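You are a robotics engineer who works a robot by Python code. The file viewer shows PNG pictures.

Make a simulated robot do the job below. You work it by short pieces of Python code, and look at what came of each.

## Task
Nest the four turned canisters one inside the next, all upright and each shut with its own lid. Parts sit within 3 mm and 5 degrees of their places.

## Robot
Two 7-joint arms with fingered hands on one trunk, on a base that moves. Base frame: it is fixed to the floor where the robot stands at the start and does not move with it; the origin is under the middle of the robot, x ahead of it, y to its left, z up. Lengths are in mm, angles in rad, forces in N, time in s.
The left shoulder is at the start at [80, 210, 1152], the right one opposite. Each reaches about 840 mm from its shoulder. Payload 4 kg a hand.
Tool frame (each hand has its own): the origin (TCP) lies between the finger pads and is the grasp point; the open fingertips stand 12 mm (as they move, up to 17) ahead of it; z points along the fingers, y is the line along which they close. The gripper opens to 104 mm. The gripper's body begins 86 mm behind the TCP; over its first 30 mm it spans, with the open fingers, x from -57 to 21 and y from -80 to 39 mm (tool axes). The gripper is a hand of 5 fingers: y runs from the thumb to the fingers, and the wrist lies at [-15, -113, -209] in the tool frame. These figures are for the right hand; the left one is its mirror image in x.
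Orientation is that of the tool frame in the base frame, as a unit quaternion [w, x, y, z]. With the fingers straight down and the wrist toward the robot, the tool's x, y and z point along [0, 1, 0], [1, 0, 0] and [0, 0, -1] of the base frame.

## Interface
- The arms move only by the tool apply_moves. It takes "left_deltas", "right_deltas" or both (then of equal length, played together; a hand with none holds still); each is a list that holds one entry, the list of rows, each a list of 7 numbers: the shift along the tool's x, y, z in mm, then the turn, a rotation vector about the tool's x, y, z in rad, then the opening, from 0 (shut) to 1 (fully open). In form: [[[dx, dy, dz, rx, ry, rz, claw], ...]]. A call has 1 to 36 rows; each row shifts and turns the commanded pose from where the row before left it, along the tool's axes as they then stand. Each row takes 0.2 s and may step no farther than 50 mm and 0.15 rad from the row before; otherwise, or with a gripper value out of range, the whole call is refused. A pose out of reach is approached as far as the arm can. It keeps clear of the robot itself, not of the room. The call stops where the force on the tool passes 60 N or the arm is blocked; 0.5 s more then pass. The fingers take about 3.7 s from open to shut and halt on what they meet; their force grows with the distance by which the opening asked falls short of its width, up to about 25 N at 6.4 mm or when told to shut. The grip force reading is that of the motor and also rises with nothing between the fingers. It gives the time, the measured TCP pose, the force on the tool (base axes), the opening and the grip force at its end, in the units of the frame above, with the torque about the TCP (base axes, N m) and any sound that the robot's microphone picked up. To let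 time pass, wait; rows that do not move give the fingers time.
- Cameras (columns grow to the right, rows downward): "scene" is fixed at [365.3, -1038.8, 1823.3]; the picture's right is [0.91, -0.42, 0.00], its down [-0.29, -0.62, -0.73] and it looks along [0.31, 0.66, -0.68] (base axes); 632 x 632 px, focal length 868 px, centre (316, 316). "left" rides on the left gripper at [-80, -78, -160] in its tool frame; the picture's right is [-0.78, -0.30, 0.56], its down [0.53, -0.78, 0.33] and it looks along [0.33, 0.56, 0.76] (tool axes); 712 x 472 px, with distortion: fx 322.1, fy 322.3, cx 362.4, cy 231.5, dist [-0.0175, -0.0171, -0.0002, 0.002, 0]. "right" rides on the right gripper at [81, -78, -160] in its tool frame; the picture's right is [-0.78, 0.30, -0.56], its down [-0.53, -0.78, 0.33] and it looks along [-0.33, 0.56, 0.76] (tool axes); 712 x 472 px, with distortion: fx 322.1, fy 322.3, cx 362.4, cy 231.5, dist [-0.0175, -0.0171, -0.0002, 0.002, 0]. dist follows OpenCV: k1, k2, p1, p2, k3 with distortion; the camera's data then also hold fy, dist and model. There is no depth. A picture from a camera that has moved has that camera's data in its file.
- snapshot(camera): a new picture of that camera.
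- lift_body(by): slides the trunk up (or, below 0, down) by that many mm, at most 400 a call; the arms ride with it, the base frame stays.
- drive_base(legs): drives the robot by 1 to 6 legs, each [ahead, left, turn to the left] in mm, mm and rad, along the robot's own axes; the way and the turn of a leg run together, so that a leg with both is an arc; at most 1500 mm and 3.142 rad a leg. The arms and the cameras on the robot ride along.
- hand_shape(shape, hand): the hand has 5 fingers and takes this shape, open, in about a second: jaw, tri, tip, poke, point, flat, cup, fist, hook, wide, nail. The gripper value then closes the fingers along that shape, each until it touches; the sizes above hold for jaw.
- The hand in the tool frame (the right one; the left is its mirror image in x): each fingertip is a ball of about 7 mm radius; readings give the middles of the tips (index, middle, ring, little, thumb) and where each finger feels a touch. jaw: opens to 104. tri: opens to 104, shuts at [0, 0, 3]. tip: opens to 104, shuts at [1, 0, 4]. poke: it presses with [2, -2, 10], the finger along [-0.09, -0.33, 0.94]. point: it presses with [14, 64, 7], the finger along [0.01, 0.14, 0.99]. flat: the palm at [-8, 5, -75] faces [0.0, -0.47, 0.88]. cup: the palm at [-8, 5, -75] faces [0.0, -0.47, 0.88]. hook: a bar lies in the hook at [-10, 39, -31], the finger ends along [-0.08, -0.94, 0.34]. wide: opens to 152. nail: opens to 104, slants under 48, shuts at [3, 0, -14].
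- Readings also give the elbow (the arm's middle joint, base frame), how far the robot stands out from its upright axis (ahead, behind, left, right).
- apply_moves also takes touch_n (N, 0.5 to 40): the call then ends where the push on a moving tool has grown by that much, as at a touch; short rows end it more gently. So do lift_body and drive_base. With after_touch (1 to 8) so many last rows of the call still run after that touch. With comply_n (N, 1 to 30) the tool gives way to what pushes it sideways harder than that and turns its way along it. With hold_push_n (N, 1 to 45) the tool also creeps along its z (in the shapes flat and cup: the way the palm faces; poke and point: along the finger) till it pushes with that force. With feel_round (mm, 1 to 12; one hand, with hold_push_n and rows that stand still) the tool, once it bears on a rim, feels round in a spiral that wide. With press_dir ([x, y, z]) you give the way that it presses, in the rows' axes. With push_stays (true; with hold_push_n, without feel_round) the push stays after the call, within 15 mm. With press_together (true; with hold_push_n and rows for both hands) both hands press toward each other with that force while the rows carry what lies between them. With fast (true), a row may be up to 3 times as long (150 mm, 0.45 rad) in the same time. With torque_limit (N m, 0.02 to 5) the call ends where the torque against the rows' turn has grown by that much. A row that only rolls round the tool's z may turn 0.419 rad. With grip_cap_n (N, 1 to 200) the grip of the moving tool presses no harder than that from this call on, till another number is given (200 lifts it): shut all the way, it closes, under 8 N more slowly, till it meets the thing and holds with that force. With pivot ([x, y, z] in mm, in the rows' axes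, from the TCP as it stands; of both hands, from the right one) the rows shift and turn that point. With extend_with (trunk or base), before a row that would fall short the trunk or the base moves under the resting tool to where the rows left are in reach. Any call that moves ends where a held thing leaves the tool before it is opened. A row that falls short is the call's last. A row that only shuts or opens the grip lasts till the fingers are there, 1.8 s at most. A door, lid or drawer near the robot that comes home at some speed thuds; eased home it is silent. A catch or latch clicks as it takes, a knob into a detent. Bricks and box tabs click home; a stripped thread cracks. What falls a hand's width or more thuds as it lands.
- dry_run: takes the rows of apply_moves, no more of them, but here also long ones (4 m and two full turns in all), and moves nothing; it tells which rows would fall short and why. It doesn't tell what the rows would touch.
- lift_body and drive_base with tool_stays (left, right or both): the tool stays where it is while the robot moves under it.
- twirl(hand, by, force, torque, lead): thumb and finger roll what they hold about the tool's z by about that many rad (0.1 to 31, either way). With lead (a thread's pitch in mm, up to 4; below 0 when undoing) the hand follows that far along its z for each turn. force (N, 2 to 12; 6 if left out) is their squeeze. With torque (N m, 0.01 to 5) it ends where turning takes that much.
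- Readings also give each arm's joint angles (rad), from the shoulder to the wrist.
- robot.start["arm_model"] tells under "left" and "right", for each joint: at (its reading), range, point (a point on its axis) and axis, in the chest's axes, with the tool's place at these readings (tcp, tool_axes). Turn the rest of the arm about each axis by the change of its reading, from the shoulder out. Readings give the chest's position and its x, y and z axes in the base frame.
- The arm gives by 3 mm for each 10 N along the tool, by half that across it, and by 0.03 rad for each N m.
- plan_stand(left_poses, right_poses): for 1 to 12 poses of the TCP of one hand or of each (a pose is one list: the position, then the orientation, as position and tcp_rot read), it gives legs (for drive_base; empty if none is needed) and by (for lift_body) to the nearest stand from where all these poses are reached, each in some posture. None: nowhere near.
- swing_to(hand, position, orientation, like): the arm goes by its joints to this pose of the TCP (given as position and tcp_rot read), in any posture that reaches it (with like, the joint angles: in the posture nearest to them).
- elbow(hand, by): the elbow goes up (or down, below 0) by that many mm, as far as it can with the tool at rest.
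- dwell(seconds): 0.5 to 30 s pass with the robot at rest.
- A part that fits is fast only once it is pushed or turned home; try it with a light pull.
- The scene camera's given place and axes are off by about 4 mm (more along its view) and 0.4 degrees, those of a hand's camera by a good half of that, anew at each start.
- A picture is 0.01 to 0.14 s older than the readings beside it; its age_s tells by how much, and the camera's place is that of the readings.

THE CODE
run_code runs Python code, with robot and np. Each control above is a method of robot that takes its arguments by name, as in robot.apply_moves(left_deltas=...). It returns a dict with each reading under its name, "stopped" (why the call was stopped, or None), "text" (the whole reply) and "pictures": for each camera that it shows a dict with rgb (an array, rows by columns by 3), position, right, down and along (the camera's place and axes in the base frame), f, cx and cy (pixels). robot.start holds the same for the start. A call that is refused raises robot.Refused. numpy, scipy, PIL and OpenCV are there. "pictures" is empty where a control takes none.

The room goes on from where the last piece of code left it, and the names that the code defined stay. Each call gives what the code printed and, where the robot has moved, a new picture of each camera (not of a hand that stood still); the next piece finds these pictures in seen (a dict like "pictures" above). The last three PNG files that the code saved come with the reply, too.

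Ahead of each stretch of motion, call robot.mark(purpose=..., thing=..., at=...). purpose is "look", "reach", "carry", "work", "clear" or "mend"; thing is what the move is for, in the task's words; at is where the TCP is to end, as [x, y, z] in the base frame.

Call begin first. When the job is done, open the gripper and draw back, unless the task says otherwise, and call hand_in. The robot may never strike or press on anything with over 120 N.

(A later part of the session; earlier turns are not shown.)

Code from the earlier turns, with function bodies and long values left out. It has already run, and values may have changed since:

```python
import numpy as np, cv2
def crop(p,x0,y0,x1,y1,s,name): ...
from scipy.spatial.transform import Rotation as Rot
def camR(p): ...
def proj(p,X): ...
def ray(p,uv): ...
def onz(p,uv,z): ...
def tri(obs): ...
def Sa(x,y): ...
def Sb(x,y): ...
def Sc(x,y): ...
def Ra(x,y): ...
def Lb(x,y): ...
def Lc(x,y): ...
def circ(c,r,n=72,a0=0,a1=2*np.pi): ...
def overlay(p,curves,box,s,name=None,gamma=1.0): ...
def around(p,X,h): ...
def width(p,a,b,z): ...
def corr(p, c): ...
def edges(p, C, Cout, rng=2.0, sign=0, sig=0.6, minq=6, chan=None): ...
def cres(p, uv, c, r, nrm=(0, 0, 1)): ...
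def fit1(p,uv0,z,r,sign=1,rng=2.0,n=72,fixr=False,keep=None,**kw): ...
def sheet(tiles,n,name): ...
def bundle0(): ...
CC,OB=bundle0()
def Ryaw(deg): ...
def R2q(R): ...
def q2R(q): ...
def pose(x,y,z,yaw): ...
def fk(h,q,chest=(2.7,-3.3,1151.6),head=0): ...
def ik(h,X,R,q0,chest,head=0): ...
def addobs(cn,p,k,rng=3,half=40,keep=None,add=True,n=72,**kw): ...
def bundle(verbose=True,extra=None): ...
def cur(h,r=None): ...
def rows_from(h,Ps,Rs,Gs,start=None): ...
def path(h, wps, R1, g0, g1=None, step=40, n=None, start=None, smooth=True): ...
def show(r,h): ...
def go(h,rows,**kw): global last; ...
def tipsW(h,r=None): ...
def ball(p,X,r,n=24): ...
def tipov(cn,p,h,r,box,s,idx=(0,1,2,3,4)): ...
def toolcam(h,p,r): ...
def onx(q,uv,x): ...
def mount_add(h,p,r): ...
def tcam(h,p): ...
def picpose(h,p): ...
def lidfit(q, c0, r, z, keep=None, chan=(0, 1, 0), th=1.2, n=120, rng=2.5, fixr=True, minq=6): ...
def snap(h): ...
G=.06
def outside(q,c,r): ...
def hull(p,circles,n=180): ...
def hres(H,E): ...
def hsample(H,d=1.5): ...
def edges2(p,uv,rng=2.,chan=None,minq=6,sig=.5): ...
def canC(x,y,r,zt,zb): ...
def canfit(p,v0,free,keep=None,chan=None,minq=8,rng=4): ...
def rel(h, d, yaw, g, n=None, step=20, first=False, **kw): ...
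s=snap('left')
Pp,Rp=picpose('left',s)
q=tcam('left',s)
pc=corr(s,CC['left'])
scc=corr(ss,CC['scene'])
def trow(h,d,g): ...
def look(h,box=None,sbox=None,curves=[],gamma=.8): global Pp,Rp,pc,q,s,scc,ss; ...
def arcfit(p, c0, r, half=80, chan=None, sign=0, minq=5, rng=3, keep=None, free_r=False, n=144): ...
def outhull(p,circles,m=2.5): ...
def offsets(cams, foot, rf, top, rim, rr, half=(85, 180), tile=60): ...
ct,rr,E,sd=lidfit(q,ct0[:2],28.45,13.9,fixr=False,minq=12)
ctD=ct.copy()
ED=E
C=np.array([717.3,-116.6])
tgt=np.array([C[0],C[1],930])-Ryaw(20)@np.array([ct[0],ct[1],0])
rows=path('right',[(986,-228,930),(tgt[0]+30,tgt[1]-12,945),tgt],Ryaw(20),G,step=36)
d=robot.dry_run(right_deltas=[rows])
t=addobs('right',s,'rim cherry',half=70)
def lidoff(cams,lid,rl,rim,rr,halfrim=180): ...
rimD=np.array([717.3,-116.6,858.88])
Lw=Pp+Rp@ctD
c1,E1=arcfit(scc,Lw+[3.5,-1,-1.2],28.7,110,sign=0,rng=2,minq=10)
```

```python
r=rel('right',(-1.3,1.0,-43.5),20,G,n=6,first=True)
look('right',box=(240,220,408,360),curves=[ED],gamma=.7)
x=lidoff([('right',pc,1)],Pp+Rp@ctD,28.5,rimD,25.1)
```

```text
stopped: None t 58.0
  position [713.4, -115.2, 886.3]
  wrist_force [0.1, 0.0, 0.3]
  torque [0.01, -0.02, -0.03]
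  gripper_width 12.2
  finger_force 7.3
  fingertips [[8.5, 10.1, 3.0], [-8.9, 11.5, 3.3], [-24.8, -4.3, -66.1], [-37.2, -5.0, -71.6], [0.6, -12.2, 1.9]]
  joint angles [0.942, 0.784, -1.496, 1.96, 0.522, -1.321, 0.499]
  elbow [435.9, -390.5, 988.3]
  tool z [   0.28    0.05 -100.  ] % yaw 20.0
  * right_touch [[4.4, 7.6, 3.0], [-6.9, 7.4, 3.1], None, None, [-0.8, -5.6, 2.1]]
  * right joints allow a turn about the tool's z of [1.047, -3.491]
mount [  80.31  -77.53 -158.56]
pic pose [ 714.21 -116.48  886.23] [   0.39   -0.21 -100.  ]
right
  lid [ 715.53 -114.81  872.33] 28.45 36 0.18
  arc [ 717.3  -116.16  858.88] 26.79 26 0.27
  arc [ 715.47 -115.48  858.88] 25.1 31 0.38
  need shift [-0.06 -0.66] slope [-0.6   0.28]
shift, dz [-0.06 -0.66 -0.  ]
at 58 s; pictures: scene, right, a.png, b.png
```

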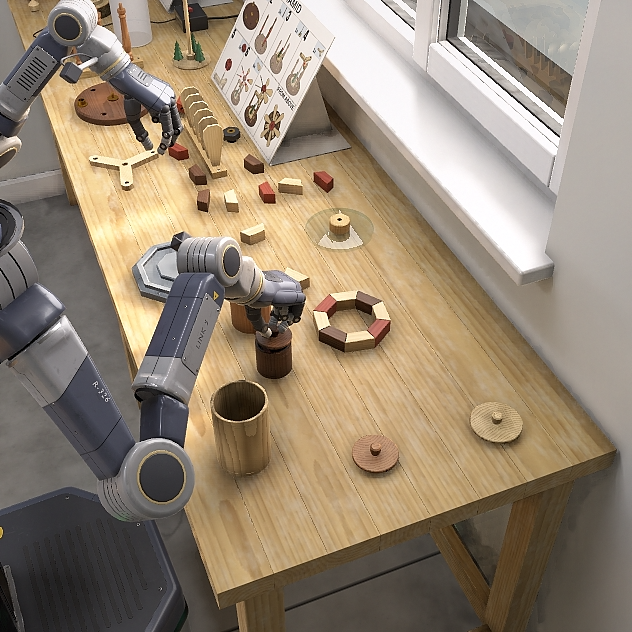

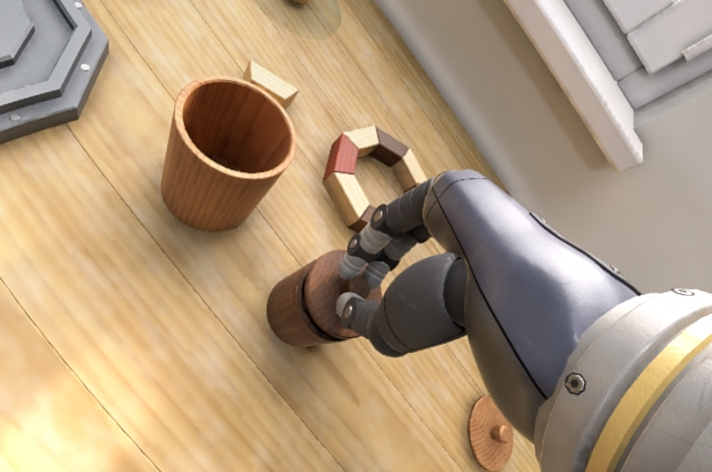

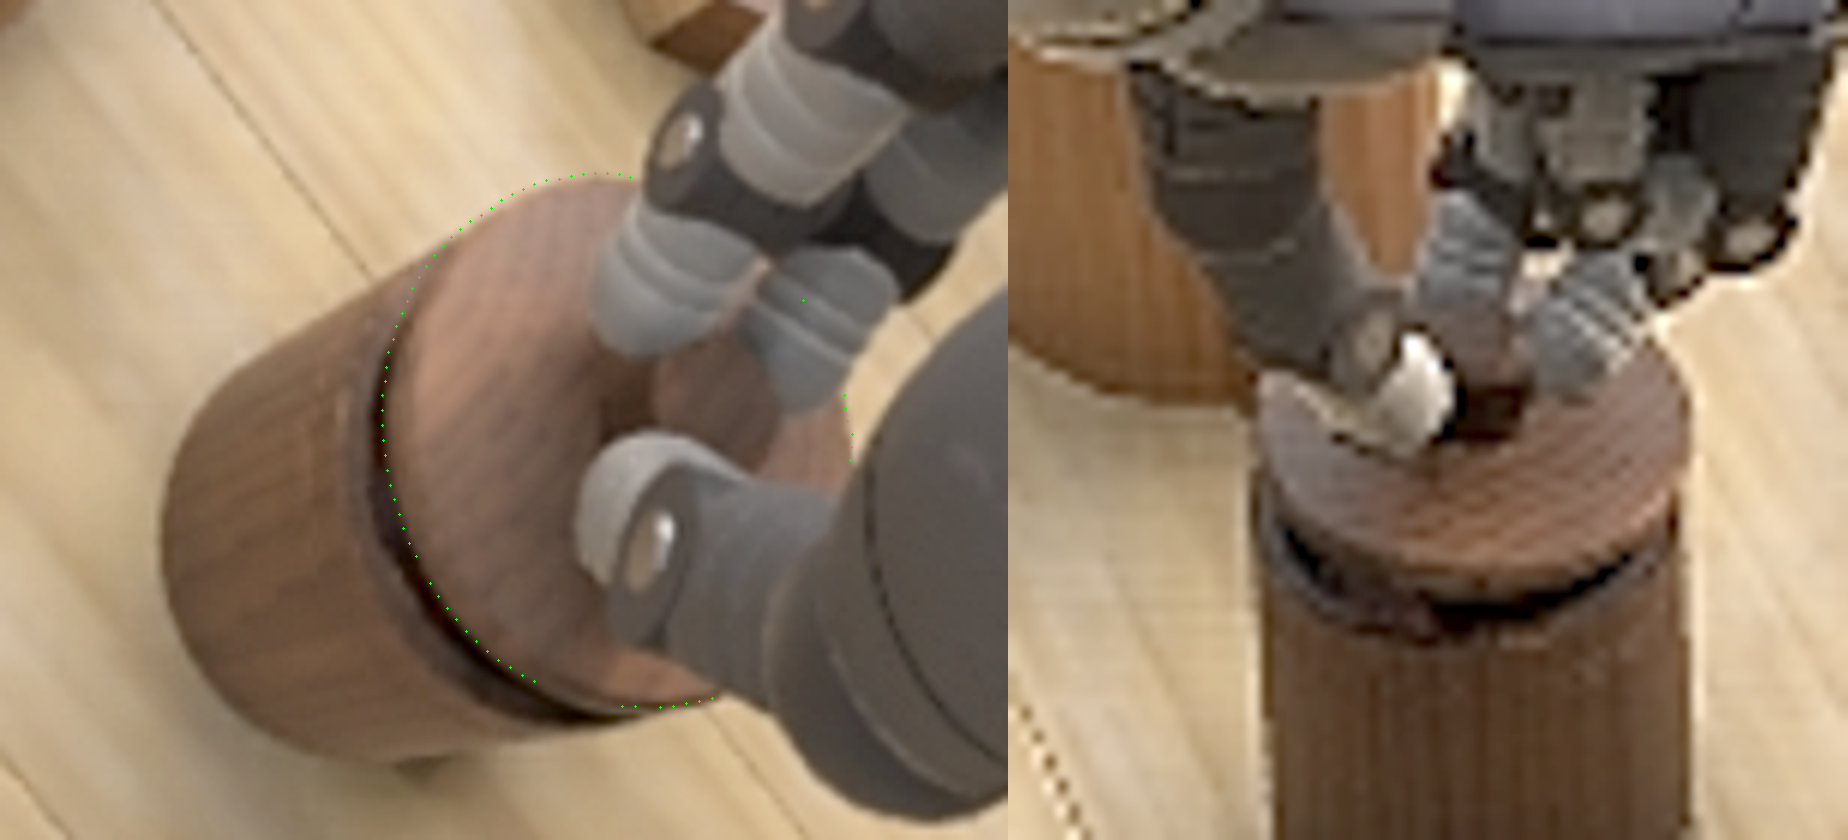

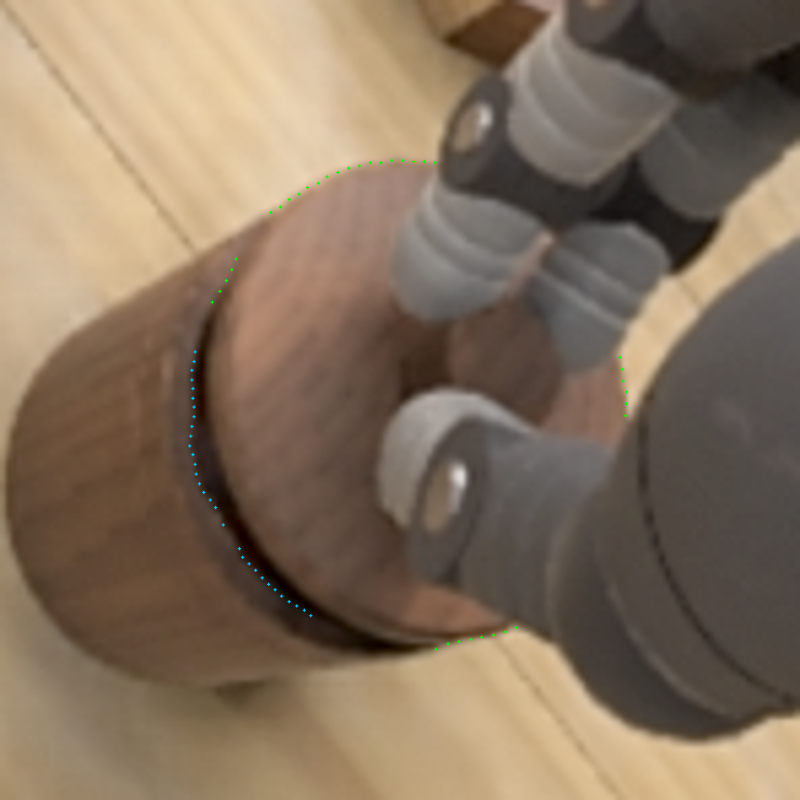

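```python
t=addobs('right',s,'rim cherry',half=80)
r=go('right',[trow('right',(-1.0,-.2,-1),G)]+[[0,0,1.2,0,0,0,G]]*14,touch_n=3)
look('right',box=(240,220,408,360),curves=[ED],gamma=.7)
```

```text
right rim cherry [724.32   2.06 889.6 ] 30.98 57 0.26 d [-1.24  0.51  0.  ]
stopped: stopped in row 11 (right hand): the force on the tool changed by as much as was asked; the commanded pose now lies on the row's line, as far along as the tool got t 60.6
  position [712.3, -117.0, 878.5]
  wrist_force [-0.7, 0.1, 3.3]
  torque [-0.01, 0.0, -0.01]
  gripper_width 9.1
  finger_force 9.1
  fingertips [[8.8, 9.1, 4.0], [-8.9, 11.5, 3.3], [-24.8, -4.3, -66.1], [-37.2, -5.0, -71.6], [0.6, -10.7, 2.9]]
  joint angles [0.965, 0.763, -1.52, 1.951, 0.503, -1.299, 0.487]
  elbow [430.5, -390.9, 987.0]
  tool z [   0.56    0.1  -100.  ] % yaw 20.0
  * right_touch [[4.4, 6.5, 4.1], [-6.7, 7.9, 2.5], None, None, [-0.9, -6.1, 3.5]]
  * right joints allow a turn about the tool's z of [1.047, -3.491]
  * stopped in row 11 (right hand) the force on the tool changed by as much as was asked; the commanded pose now lies on the row's line, as far along as the tool got
mount [  80.95  -77.57 -159.01]
pic pose [ 712.66 -117.6   878.76] [   0.58   -0.1  -100.  ]
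at 61 s; pictures: scene, right, a.png
```

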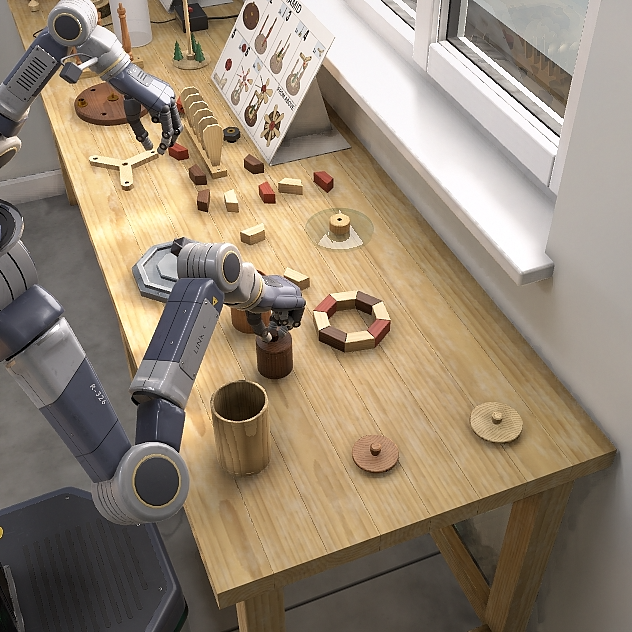

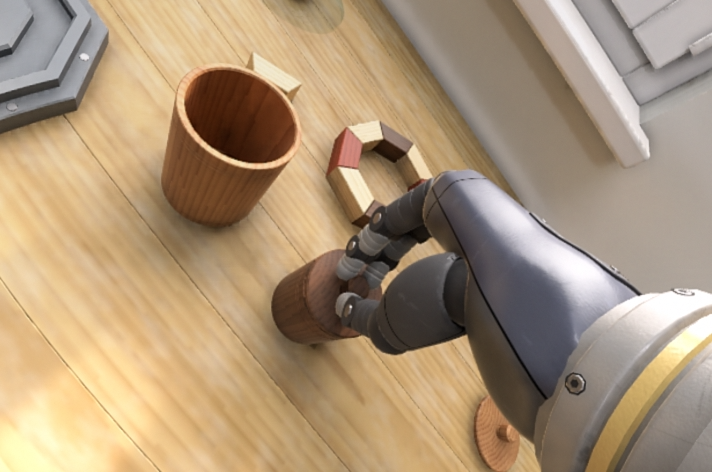

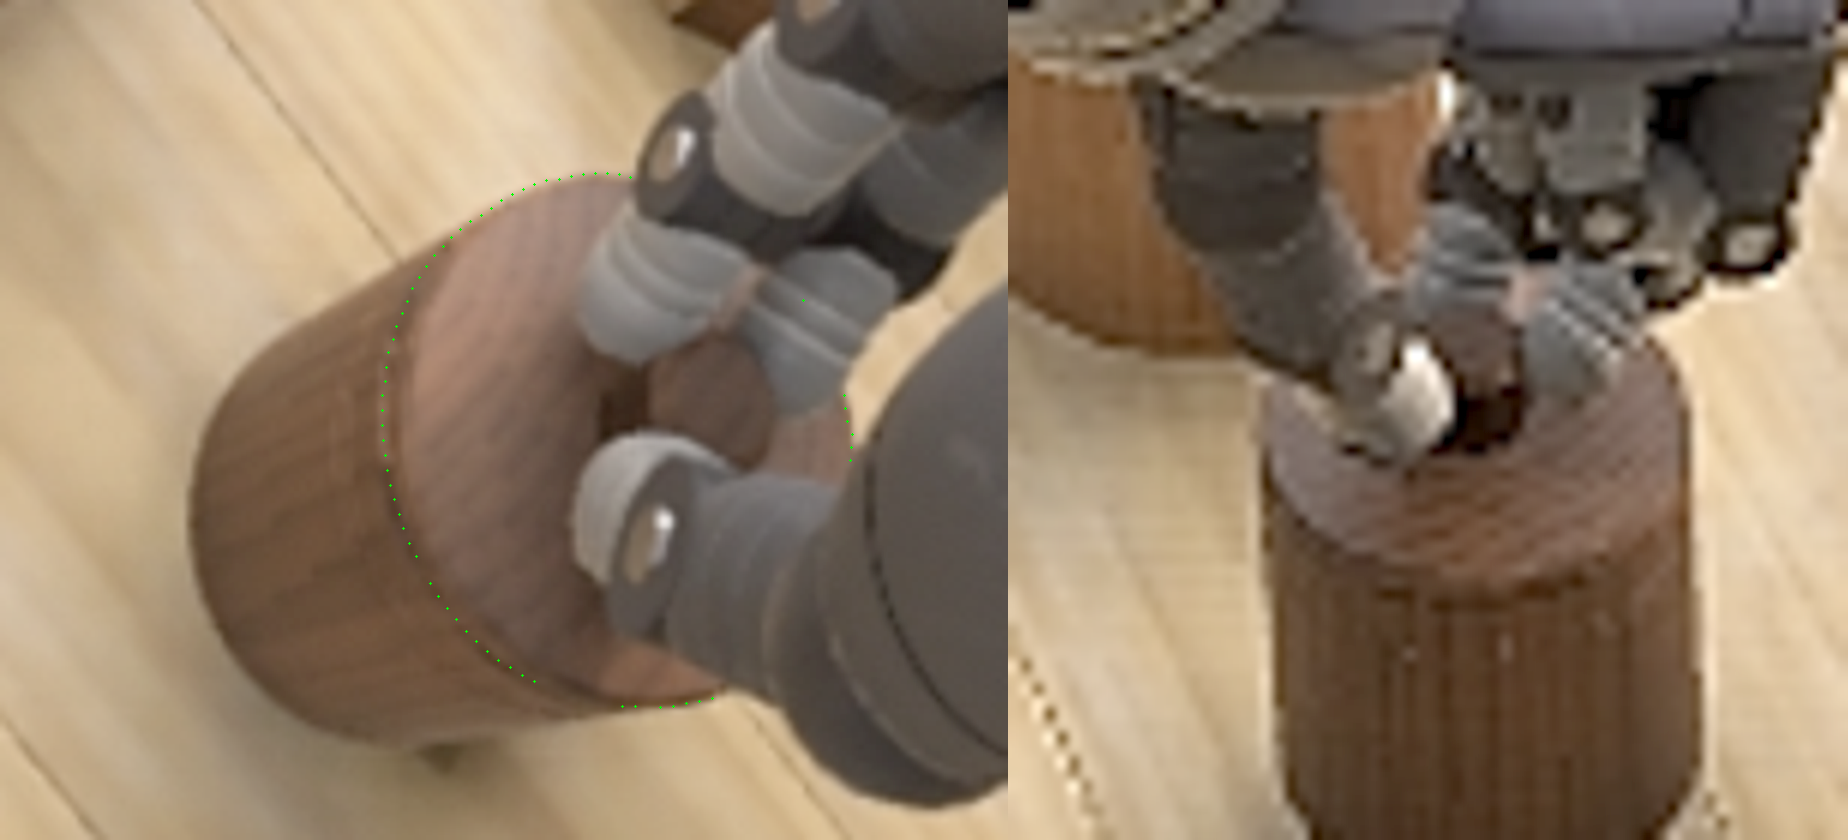

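```python
robot.mark(purpose="work",thing="lid of the dark canister",at=[712.5,-117,873])
r=go('right',[[0,0,1.0,0,0,0,G]]*14,touch_n=15)
look('right',box=(240,220,408,360),curves=[ED],gamma=.7,sbox=(238,312,308,382))
```

```text
stopped: stopped in row 12 (right hand): the force on the tool changed by as much as was asked; the commanded pose now lies on the row's line, as far along as the tool got t 63.6
  position [712.4, -116.3, 875.3]
  wrist_force [-0.1, 0.0, 3.4]
  torque [0.02, 0.03, -0.04]
  gripper_width 11.6
  finger_force 9.9
  fingertips [[8.8, 8.8, 2.3], [-8.9, 11.5, 3.3], [-24.8, -4.3, -66.1], [-37.2, -5.0, -71.6], [-0.3, -11.5, 2.2]]
  joint angles [0.974, 0.75, -1.529, 1.948, 0.49, -1.285, 0.482]
  elbow [430.2, -391.5, 981.4]
  tool z [  1.11   0.2  -99.99] % yaw 20.0
  * right_touch [[4.7, 6.0, 3.0], [-6.8, 8.4, 3.2], None, None, [-0.4, -5.0, 1.9]]
  * right joints allow a turn about the tool's z of [1.047, -3.491]
  * heard snap
  * stopped in row 12 (right hand) the force on the tool changed by as much as was asked; the commanded pose now lies on the row's line, as far along as the tool got
mount [  81.04  -77.65 -160.44]
pic pose [ 712.39 -116.47  876.55] [   0.96    0.15 -100.  ]
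at 64 s; pictures: scene, right, a.png
```

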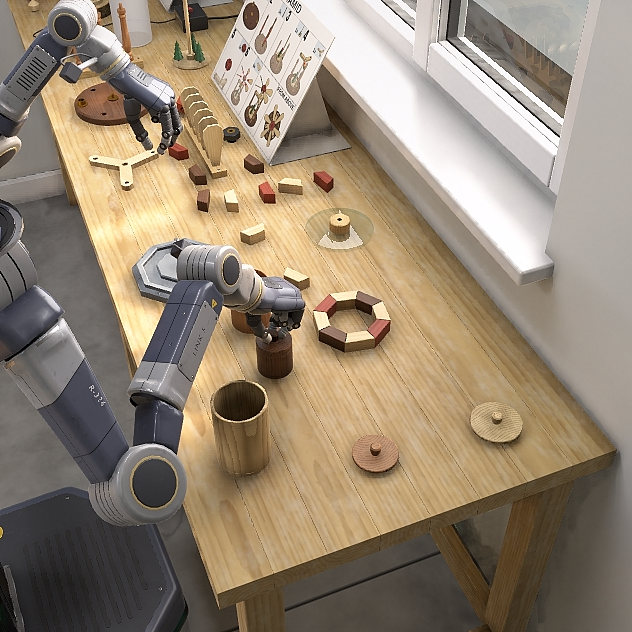

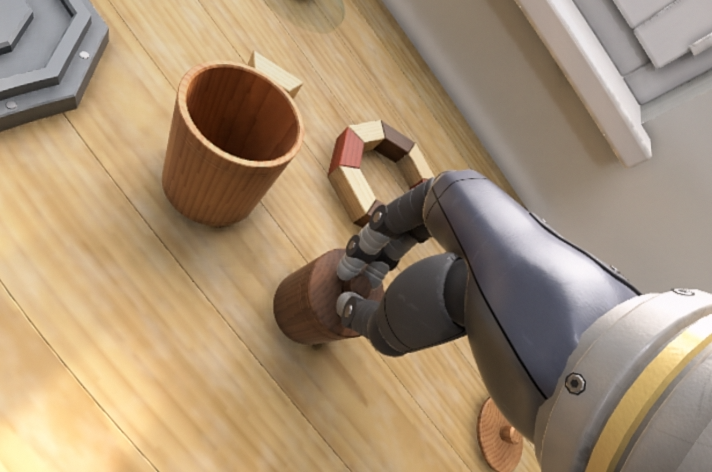

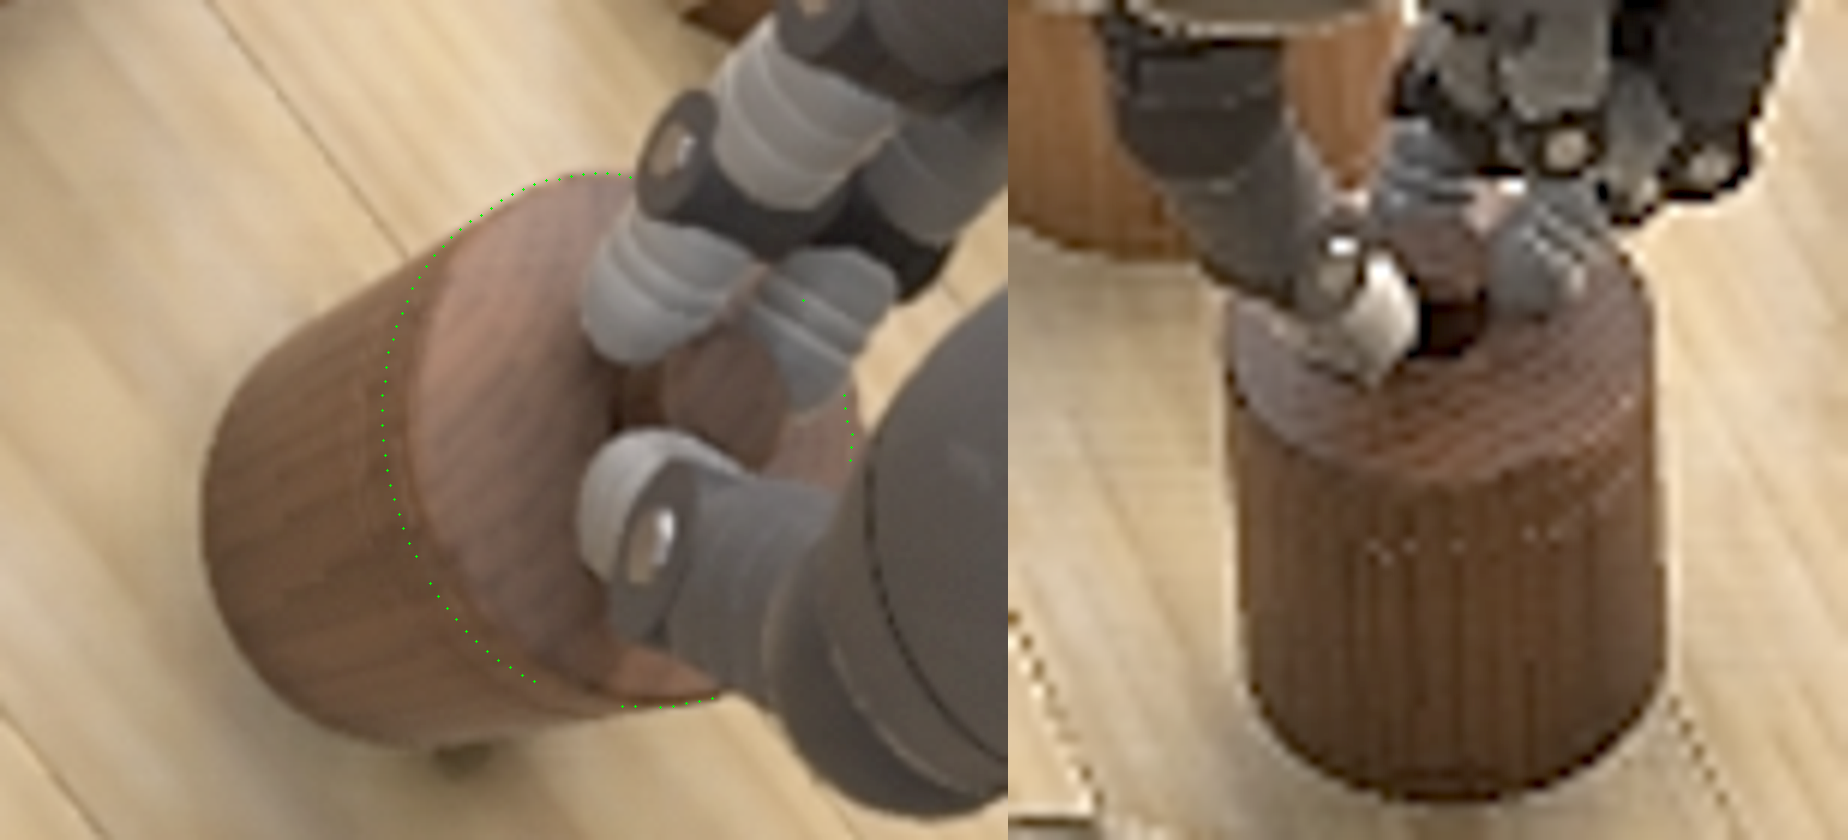

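```python
vD,EcD=canfit(q,[2,3,28.6,12.5,74],[0,1,2,4],chan=(0,1,0),minq=12,keep=lambda E:E[:,0]<345)
Rsnap=Rp.copy()
robot.mark(purpose="work",thing="dark canister, light pull on its lid",at=[712.5,-117,887])
r=go('right',[[0,0,-3,0,0,0,G],[0,0,-4,0,0,0,G],[0,0,-6,0,0,0,G]])
look('right',box=(240,220,408,360),curves=[EcD],gamma=.7,sbox=(238,312,308,382))
```

```text
can [ 0.35  2.71 28.49 12.5  69.85] 113 0.16
stopped: None t 64.5
  position [712.4, -116.7, 887.4]
  wrist_force [-0.4, 0.2, -1.1]
  torque [0.0, 0.01, -0.01]
  gripper_width 9.2
  finger_force 7.6
  fingertips [[7.6, 9.9, 3.9], [-8.9, 12.8, 3.4], [-24.8, -4.3, -66.1], [-37.2, -5.0, -71.6], [0.0, -11.8, 2.8]]
  joint angles [0.944, 0.775, -1.491, 1.967, 0.515, -1.332, 0.492]
  elbow [435.6, -388.0, 986.4]
  tool z [   0.54   -0.62 -100.  ] % yaw 20.0
  * right_touch [[3.6, 6.3, 3.5], [-5.4, 8.3, 3.8], None, None, [-0.3, -5.9, 3.5]]
  * right joints allow a turn about the tool's z of [1.047, -3.491]
mount [  80.57  -78.89 -158.56]
pic pose [ 711.62 -117.23  886.78] [   0.44   -0.48 -100.  ]
at 65 s; pictures: scene, right, a.png
```

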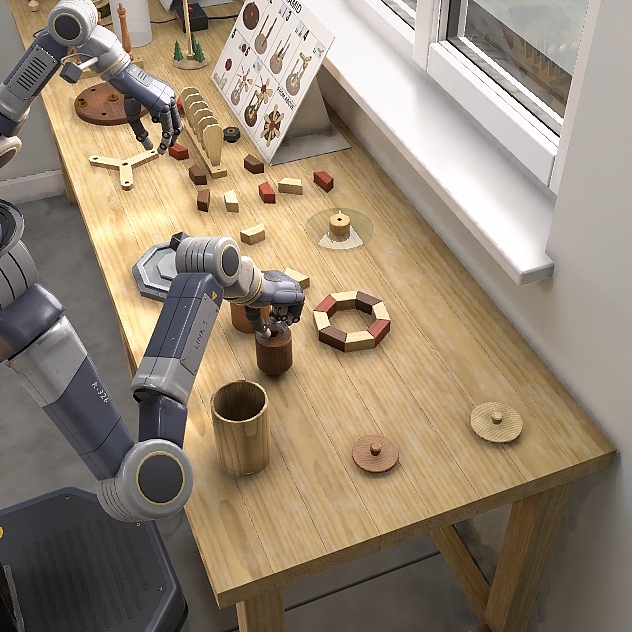

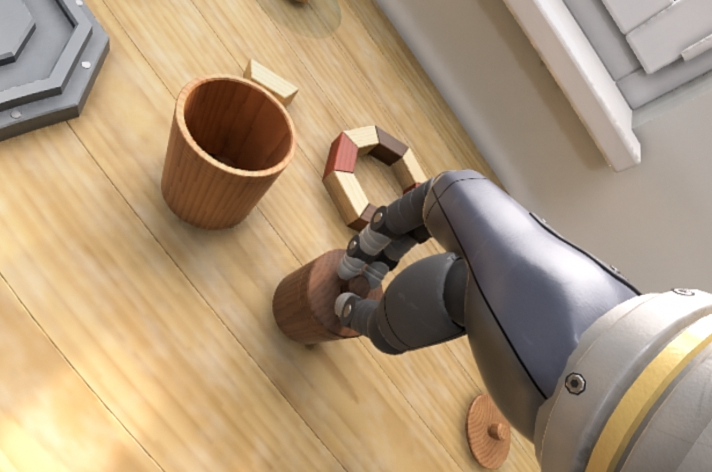

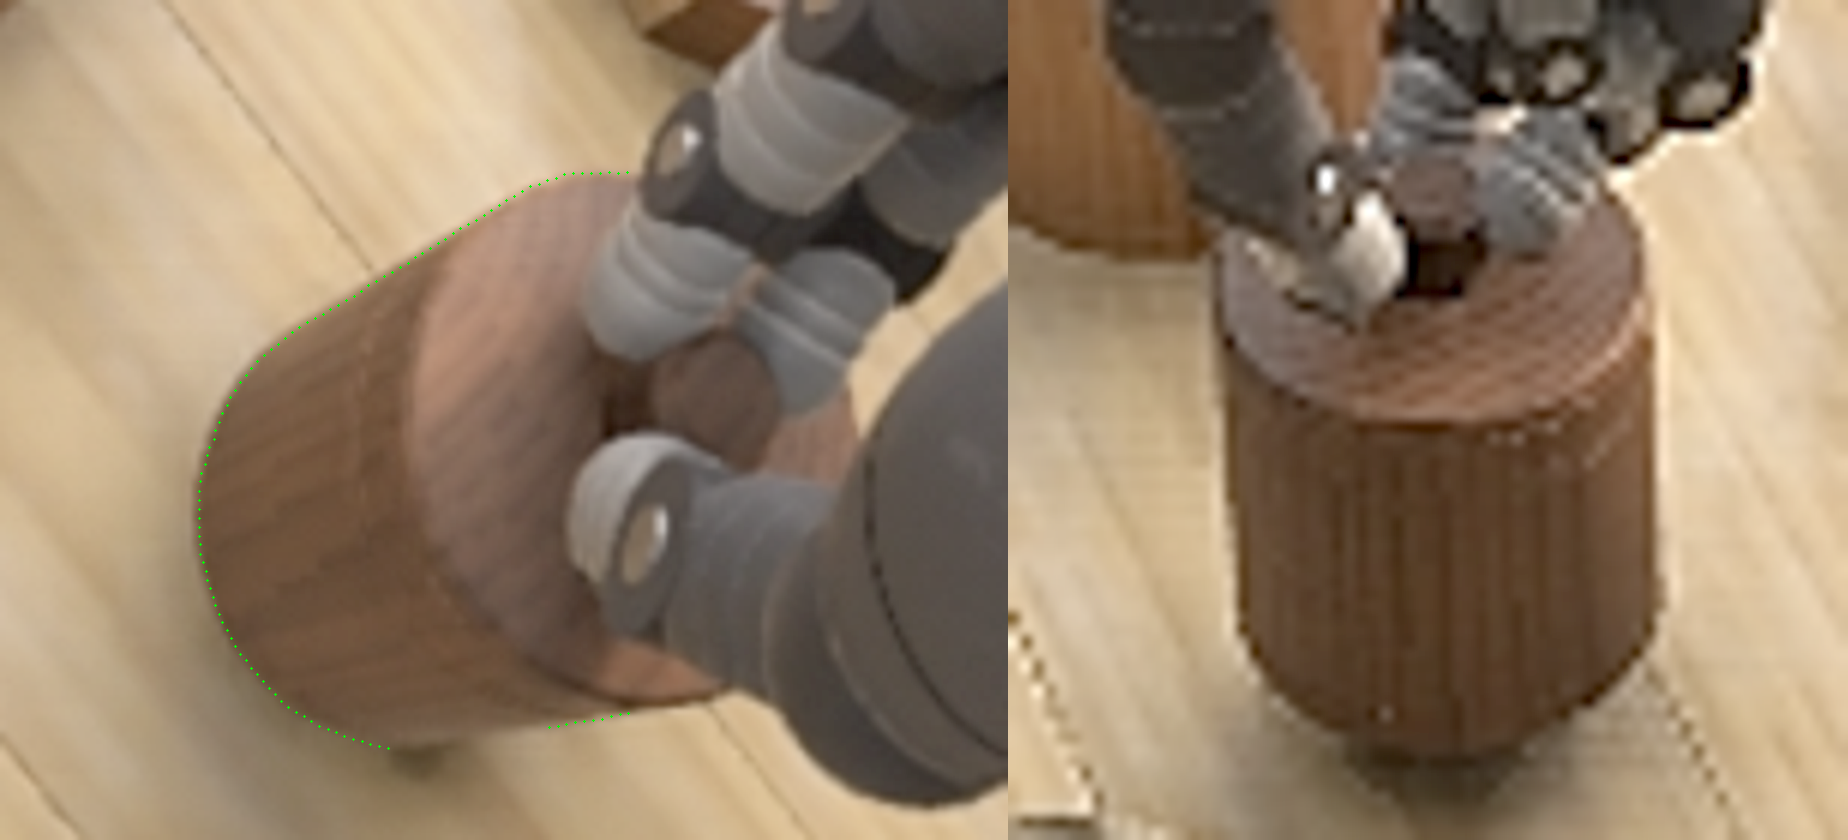

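```python
def trace(h,rows):
    p,R=cur(h);o=[]
    for w in rows: p=p+R@np.array(w[:3]);R=R@Rot.from_rotvec(w[3:6]).as_matrix();o.append(p)
    return np.array(o)
tgt=np.array([720.7,1.5,978])
robot.mark(purpose="carry",thing="shut dark canister into the cherry canister",at=[721,1.5,885])
rows=path('right',[(712,-117,1005),(720,-8,1005),tgt],Ryaw(20),G,step=26)
print(trace('right',rows).round())
d=robot.dry_run(right_deltas=[rows]);print(len(rows),d['text'])
tr=trace('right',rows);assert (tr[tr[:,1]>-85,2]>975).all()
if 'every row is in reach' in d['text']: r=go('right',rows)
look('right',box=(220,230,388,370),curves=[EcD],gamma=.7,sbox=(205,235,289,319))
sl=snap('left');slc=corr(sl,CC['left']);overlay(slc,[],(450,0,590,150),6,'c.png',gamma=.8)
foot=Pp+Rp@np.array([.5,3,73]);print(foot)
x=offsets([('right',pc,1),('scene',scc,.6),('left',slc,.8)],foot,28.7,62,OB['rim cherry'],30.6)
```

```text
[[ 712. -117.  896.]
 [ 712. -117.  913.]
 [ 712. -117.  938.]
 [ 712. -116.  964.]
 [ 713. -106.  987.]
 [ 714.  -86. 1001.]
 [ 716.  -61. 1005.]
 [ 718.  -36. 1004.]
 [ 720.  -11.  999.]
 [ 720.   -1.  986.]
 [ 721.    2.  978.]]
11 every row is in reach
right fingertips at the last pose, as now bent (base frame): [[728.0, 12.0, 973.0], [735.0, -3.0, 973.0], [726.0, -24.0, 1043.0], [729.0, -35.0, 1048.0], [710.0, -3.0, 974.0]]
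stopped: None t 67.2
  position [720.8, 1.3, 977.5]
  wrist_force [-0.1, -0.5, -1.0]
  torque [-0.02, -0.02, -0.01]
  gripper_width 9.6
  finger_force 9.9
  fingertips [[9.0, 8.8, 3.2], [-8.1, 11.4, 2.8], [-24.8, -4.3, -66.1], [-37.2, -5.0, -71.6], [0.3, -10.5, 1.8]]
  joint angles [0.351, 1.07, -1.215, 1.857, 0.623, -1.602, 0.843]
  elbow [566.0, -314.4, 1052.1]
  tool z [  -0.05    0.28 -100.  ] % yaw 20.0
  * right_touch [[5.0, 6.5, 3.0], [-5.8, 7.5, 3.2], None, None, [-0.1, -5.8, 2.9]]
  * right joints allow a turn about the tool's z of [2.269, -3.491]
mount [  81.47  -77.87 -158.41]
pic pose [720.49   1.43 976.84] [  -0.22    0.18 -100.  ]
mount [ -80.97  -76.42 -159.45]
[722.98   3.06 903.83]
right
  arc [722.86   4.05 903.83] 28.7 53 0.16
  arc [722.36   2.66 889.6 ] 30.6 63 0.25
  need shift [-0.5  -1.39] slope [-0.45  0.2 ]
scene
  arc [725.36   0.91 903.83] 28.7 60 0.21
  arc [725.28   1.92 889.6 ] 30.6 61 0.2
  need shift [-0.08  1.02] slope [-0.39 -1.13]
left
  arc [725.19   1.17 903.83] 28.7 53 0.18
  arc [725.14  -0.55 889.6 ] 30.6 58 0.19
  need shift [-0.05 -1.72] slope [-0.62  0.86]
shift, dz [-0.91 -0.85 -1.27]
at 67 s; pictures: scene, right, a.png, c.png, b.png
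```

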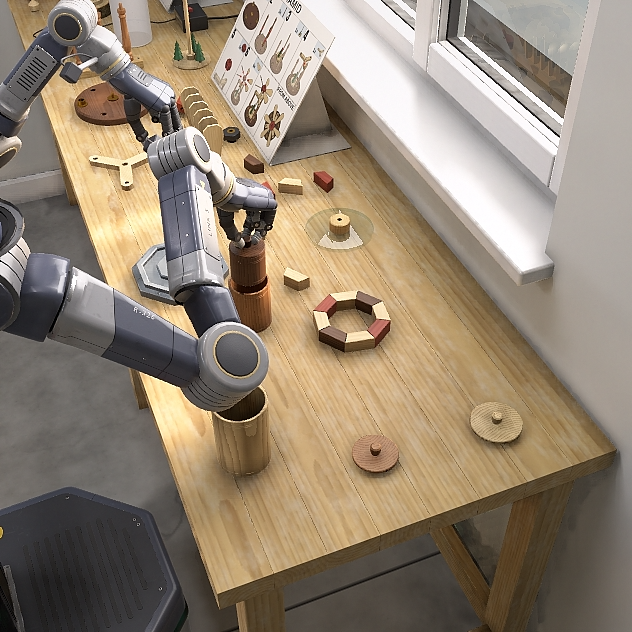

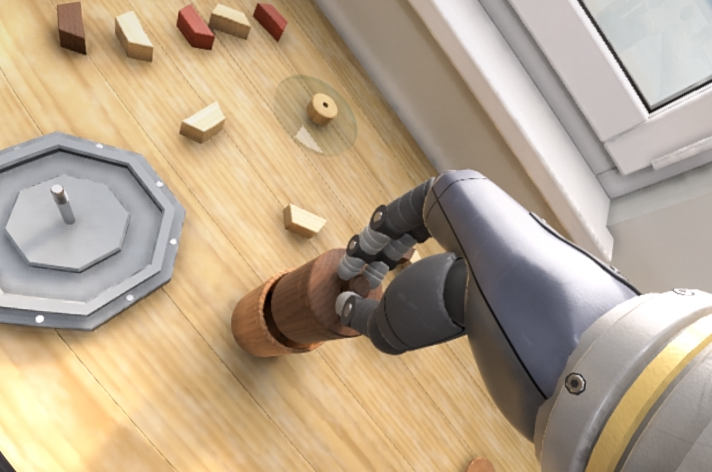

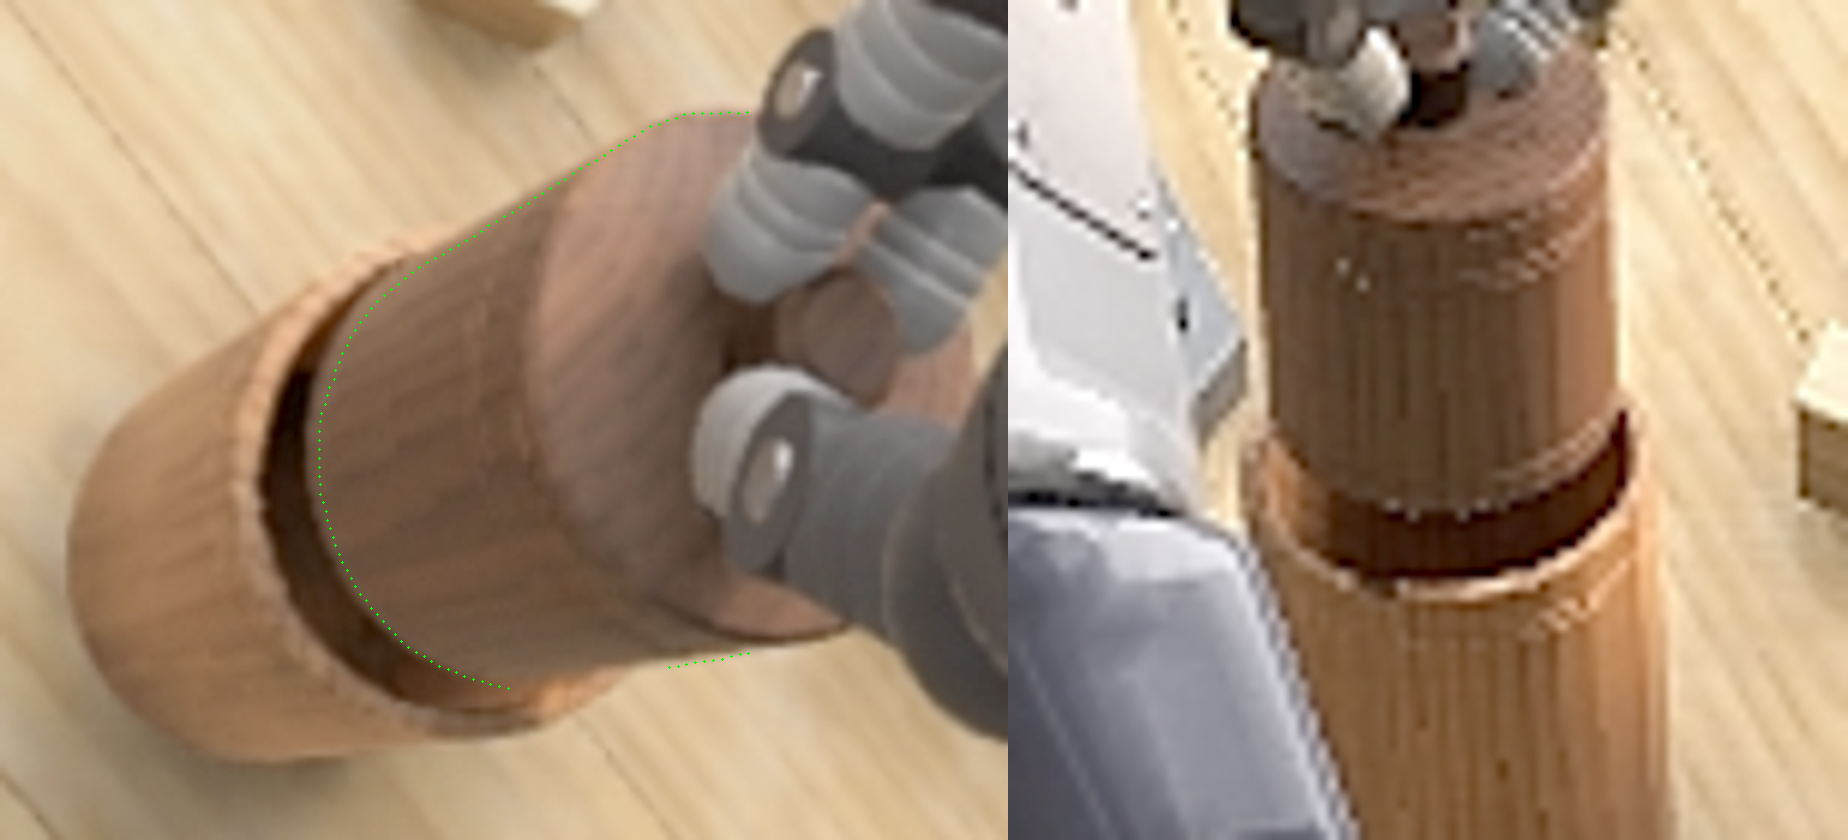

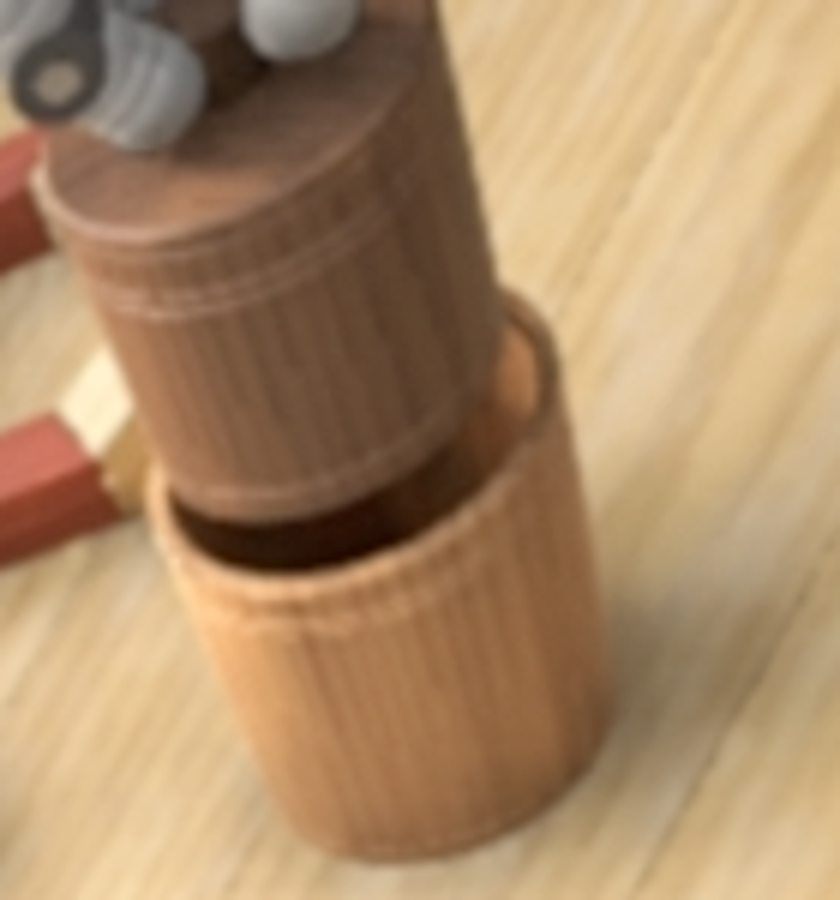

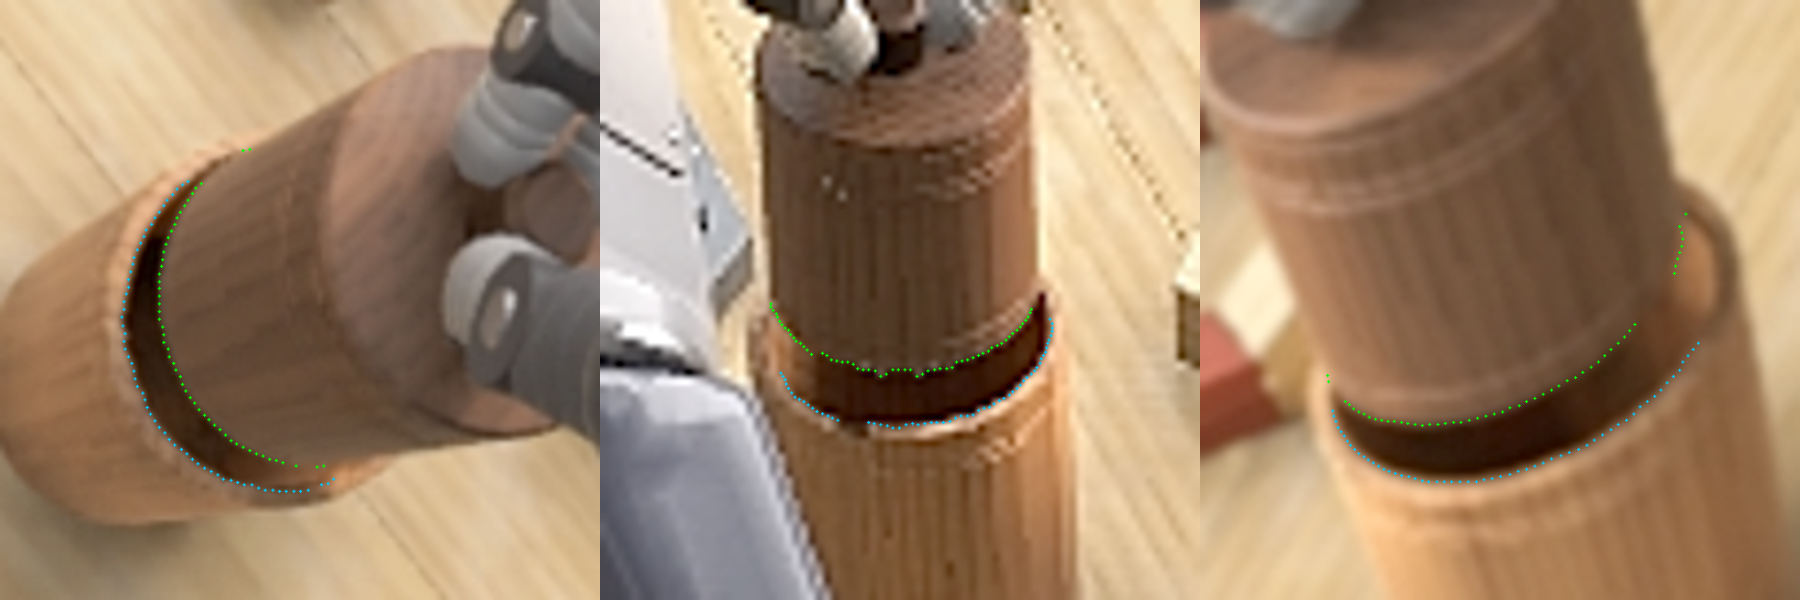

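```python
r=go('right',[trow('right',(-.8,-.8,-3),G)]+[[0,0,4,0,0,0,G]]*3+[[0,0,5,0,0,0,G]]*11,touch_n=2)
def elbowgap(r):
    e=np.array(r['right_elbow']);o=OB['rim oak'];return np.hypot(max(0,np.linalg.norm(e[:2]-o[:2])-40),max(0,e[2]-o[2]))
print('elbow gap',elbowgap(r))
if r['stopped'] is None and elbowgap(r)>100:
    r=go('right',[[0,0,4,0,0,0,G]]*3+[[0,0,1.5,0,0,0,G]]*14,touch_n=2);print('elbow gap',elbowgap(r))
look('right',box=(240,220,408,360),curves=[],gamma=.7,sbox=(205,245,289,329))
sl=snap('left');slc=corr(sl,CC['left']);overlay(slc,[],(450,0,590,150),6,'c.png',gamma=.8)
```

```text
stopped: None t 70.5
  position [719.3, 1.1, 907.6]
  wrist_force [0.4, -0.2, -0.8]
  torque [-0.02, 0.01, 0.0]
  gripper_width 9.6
  finger_force 9.7
  fingertips [[9.0, 8.8, 3.2], [-8.1, 11.4, 2.8], [-24.8, -4.3, -66.1], [-37.2, -5.0, -71.6], [0.3, -10.5, 1.8]]
  joint angles [0.426, 0.92, -1.374, 1.817, 0.469, -1.44, 0.838]
  elbow [533.8, -325.3, 1017.6]
  tool z [  -0.05    0.28 -100.  ] % yaw 20.0
  * right_touch [[4.7, 6.0, 2.7], [-5.9, 7.6, 2.9], None, None, [0.4, -5.5, 2.6]]
  * right joints allow a turn about the tool's z of [0.873, -3.491]
elbow gap 111.9070305537234
stopped: stopped in row 12 (right hand): the force on the tool changed by as much as was asked; the commanded pose now lies on the row's line, as far along as the tool got t 73.4
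  position [719.6, 1.0, 885.3]
  wrist_force [0.4, -0.4, -0.6]
  torque [0.0, 0.0, -0.05]
  gripper_width 9.9
  finger_force 9.8
  fingertips [[9.0, 8.8, 3.2], [-8.1, 11.4, 2.8], [-24.8, -4.3, -66.1], [-37.2, -5.0, -71.6], [-0.2, -12.2, 3.0]]
  joint angles [0.45, 0.883, -1.426, 1.794, 0.429, -1.384, 0.841]
  elbow [527.3, -329.9, 1010.2]
  tool z [  -0.05    0.28 -100.  ] % yaw 20.0
  * right_touch [[4.6, 5.7, 2.9], [-5.8, 8.0, 3.3], None, None, [-0.6, -6.2, 2.9]]
  * right joints allow a turn about the tool's z of [2.269, -3.491]
  * stopped in row 12 (right hand) the force on the tool changed by as much as was asked; the commanded pose now lies on the row's line, as far along as the tool got
elbow gap 109.89080817150906
mount [  79.78  -77.32 -159.72]
pic pose [720.47  -0.09 885.95] [  -0.05    0.35 -100.  ]
mount [ -80.97  -76.83 -159.17]
at 73 s; pictures: scene, right, a.png, c.png
```

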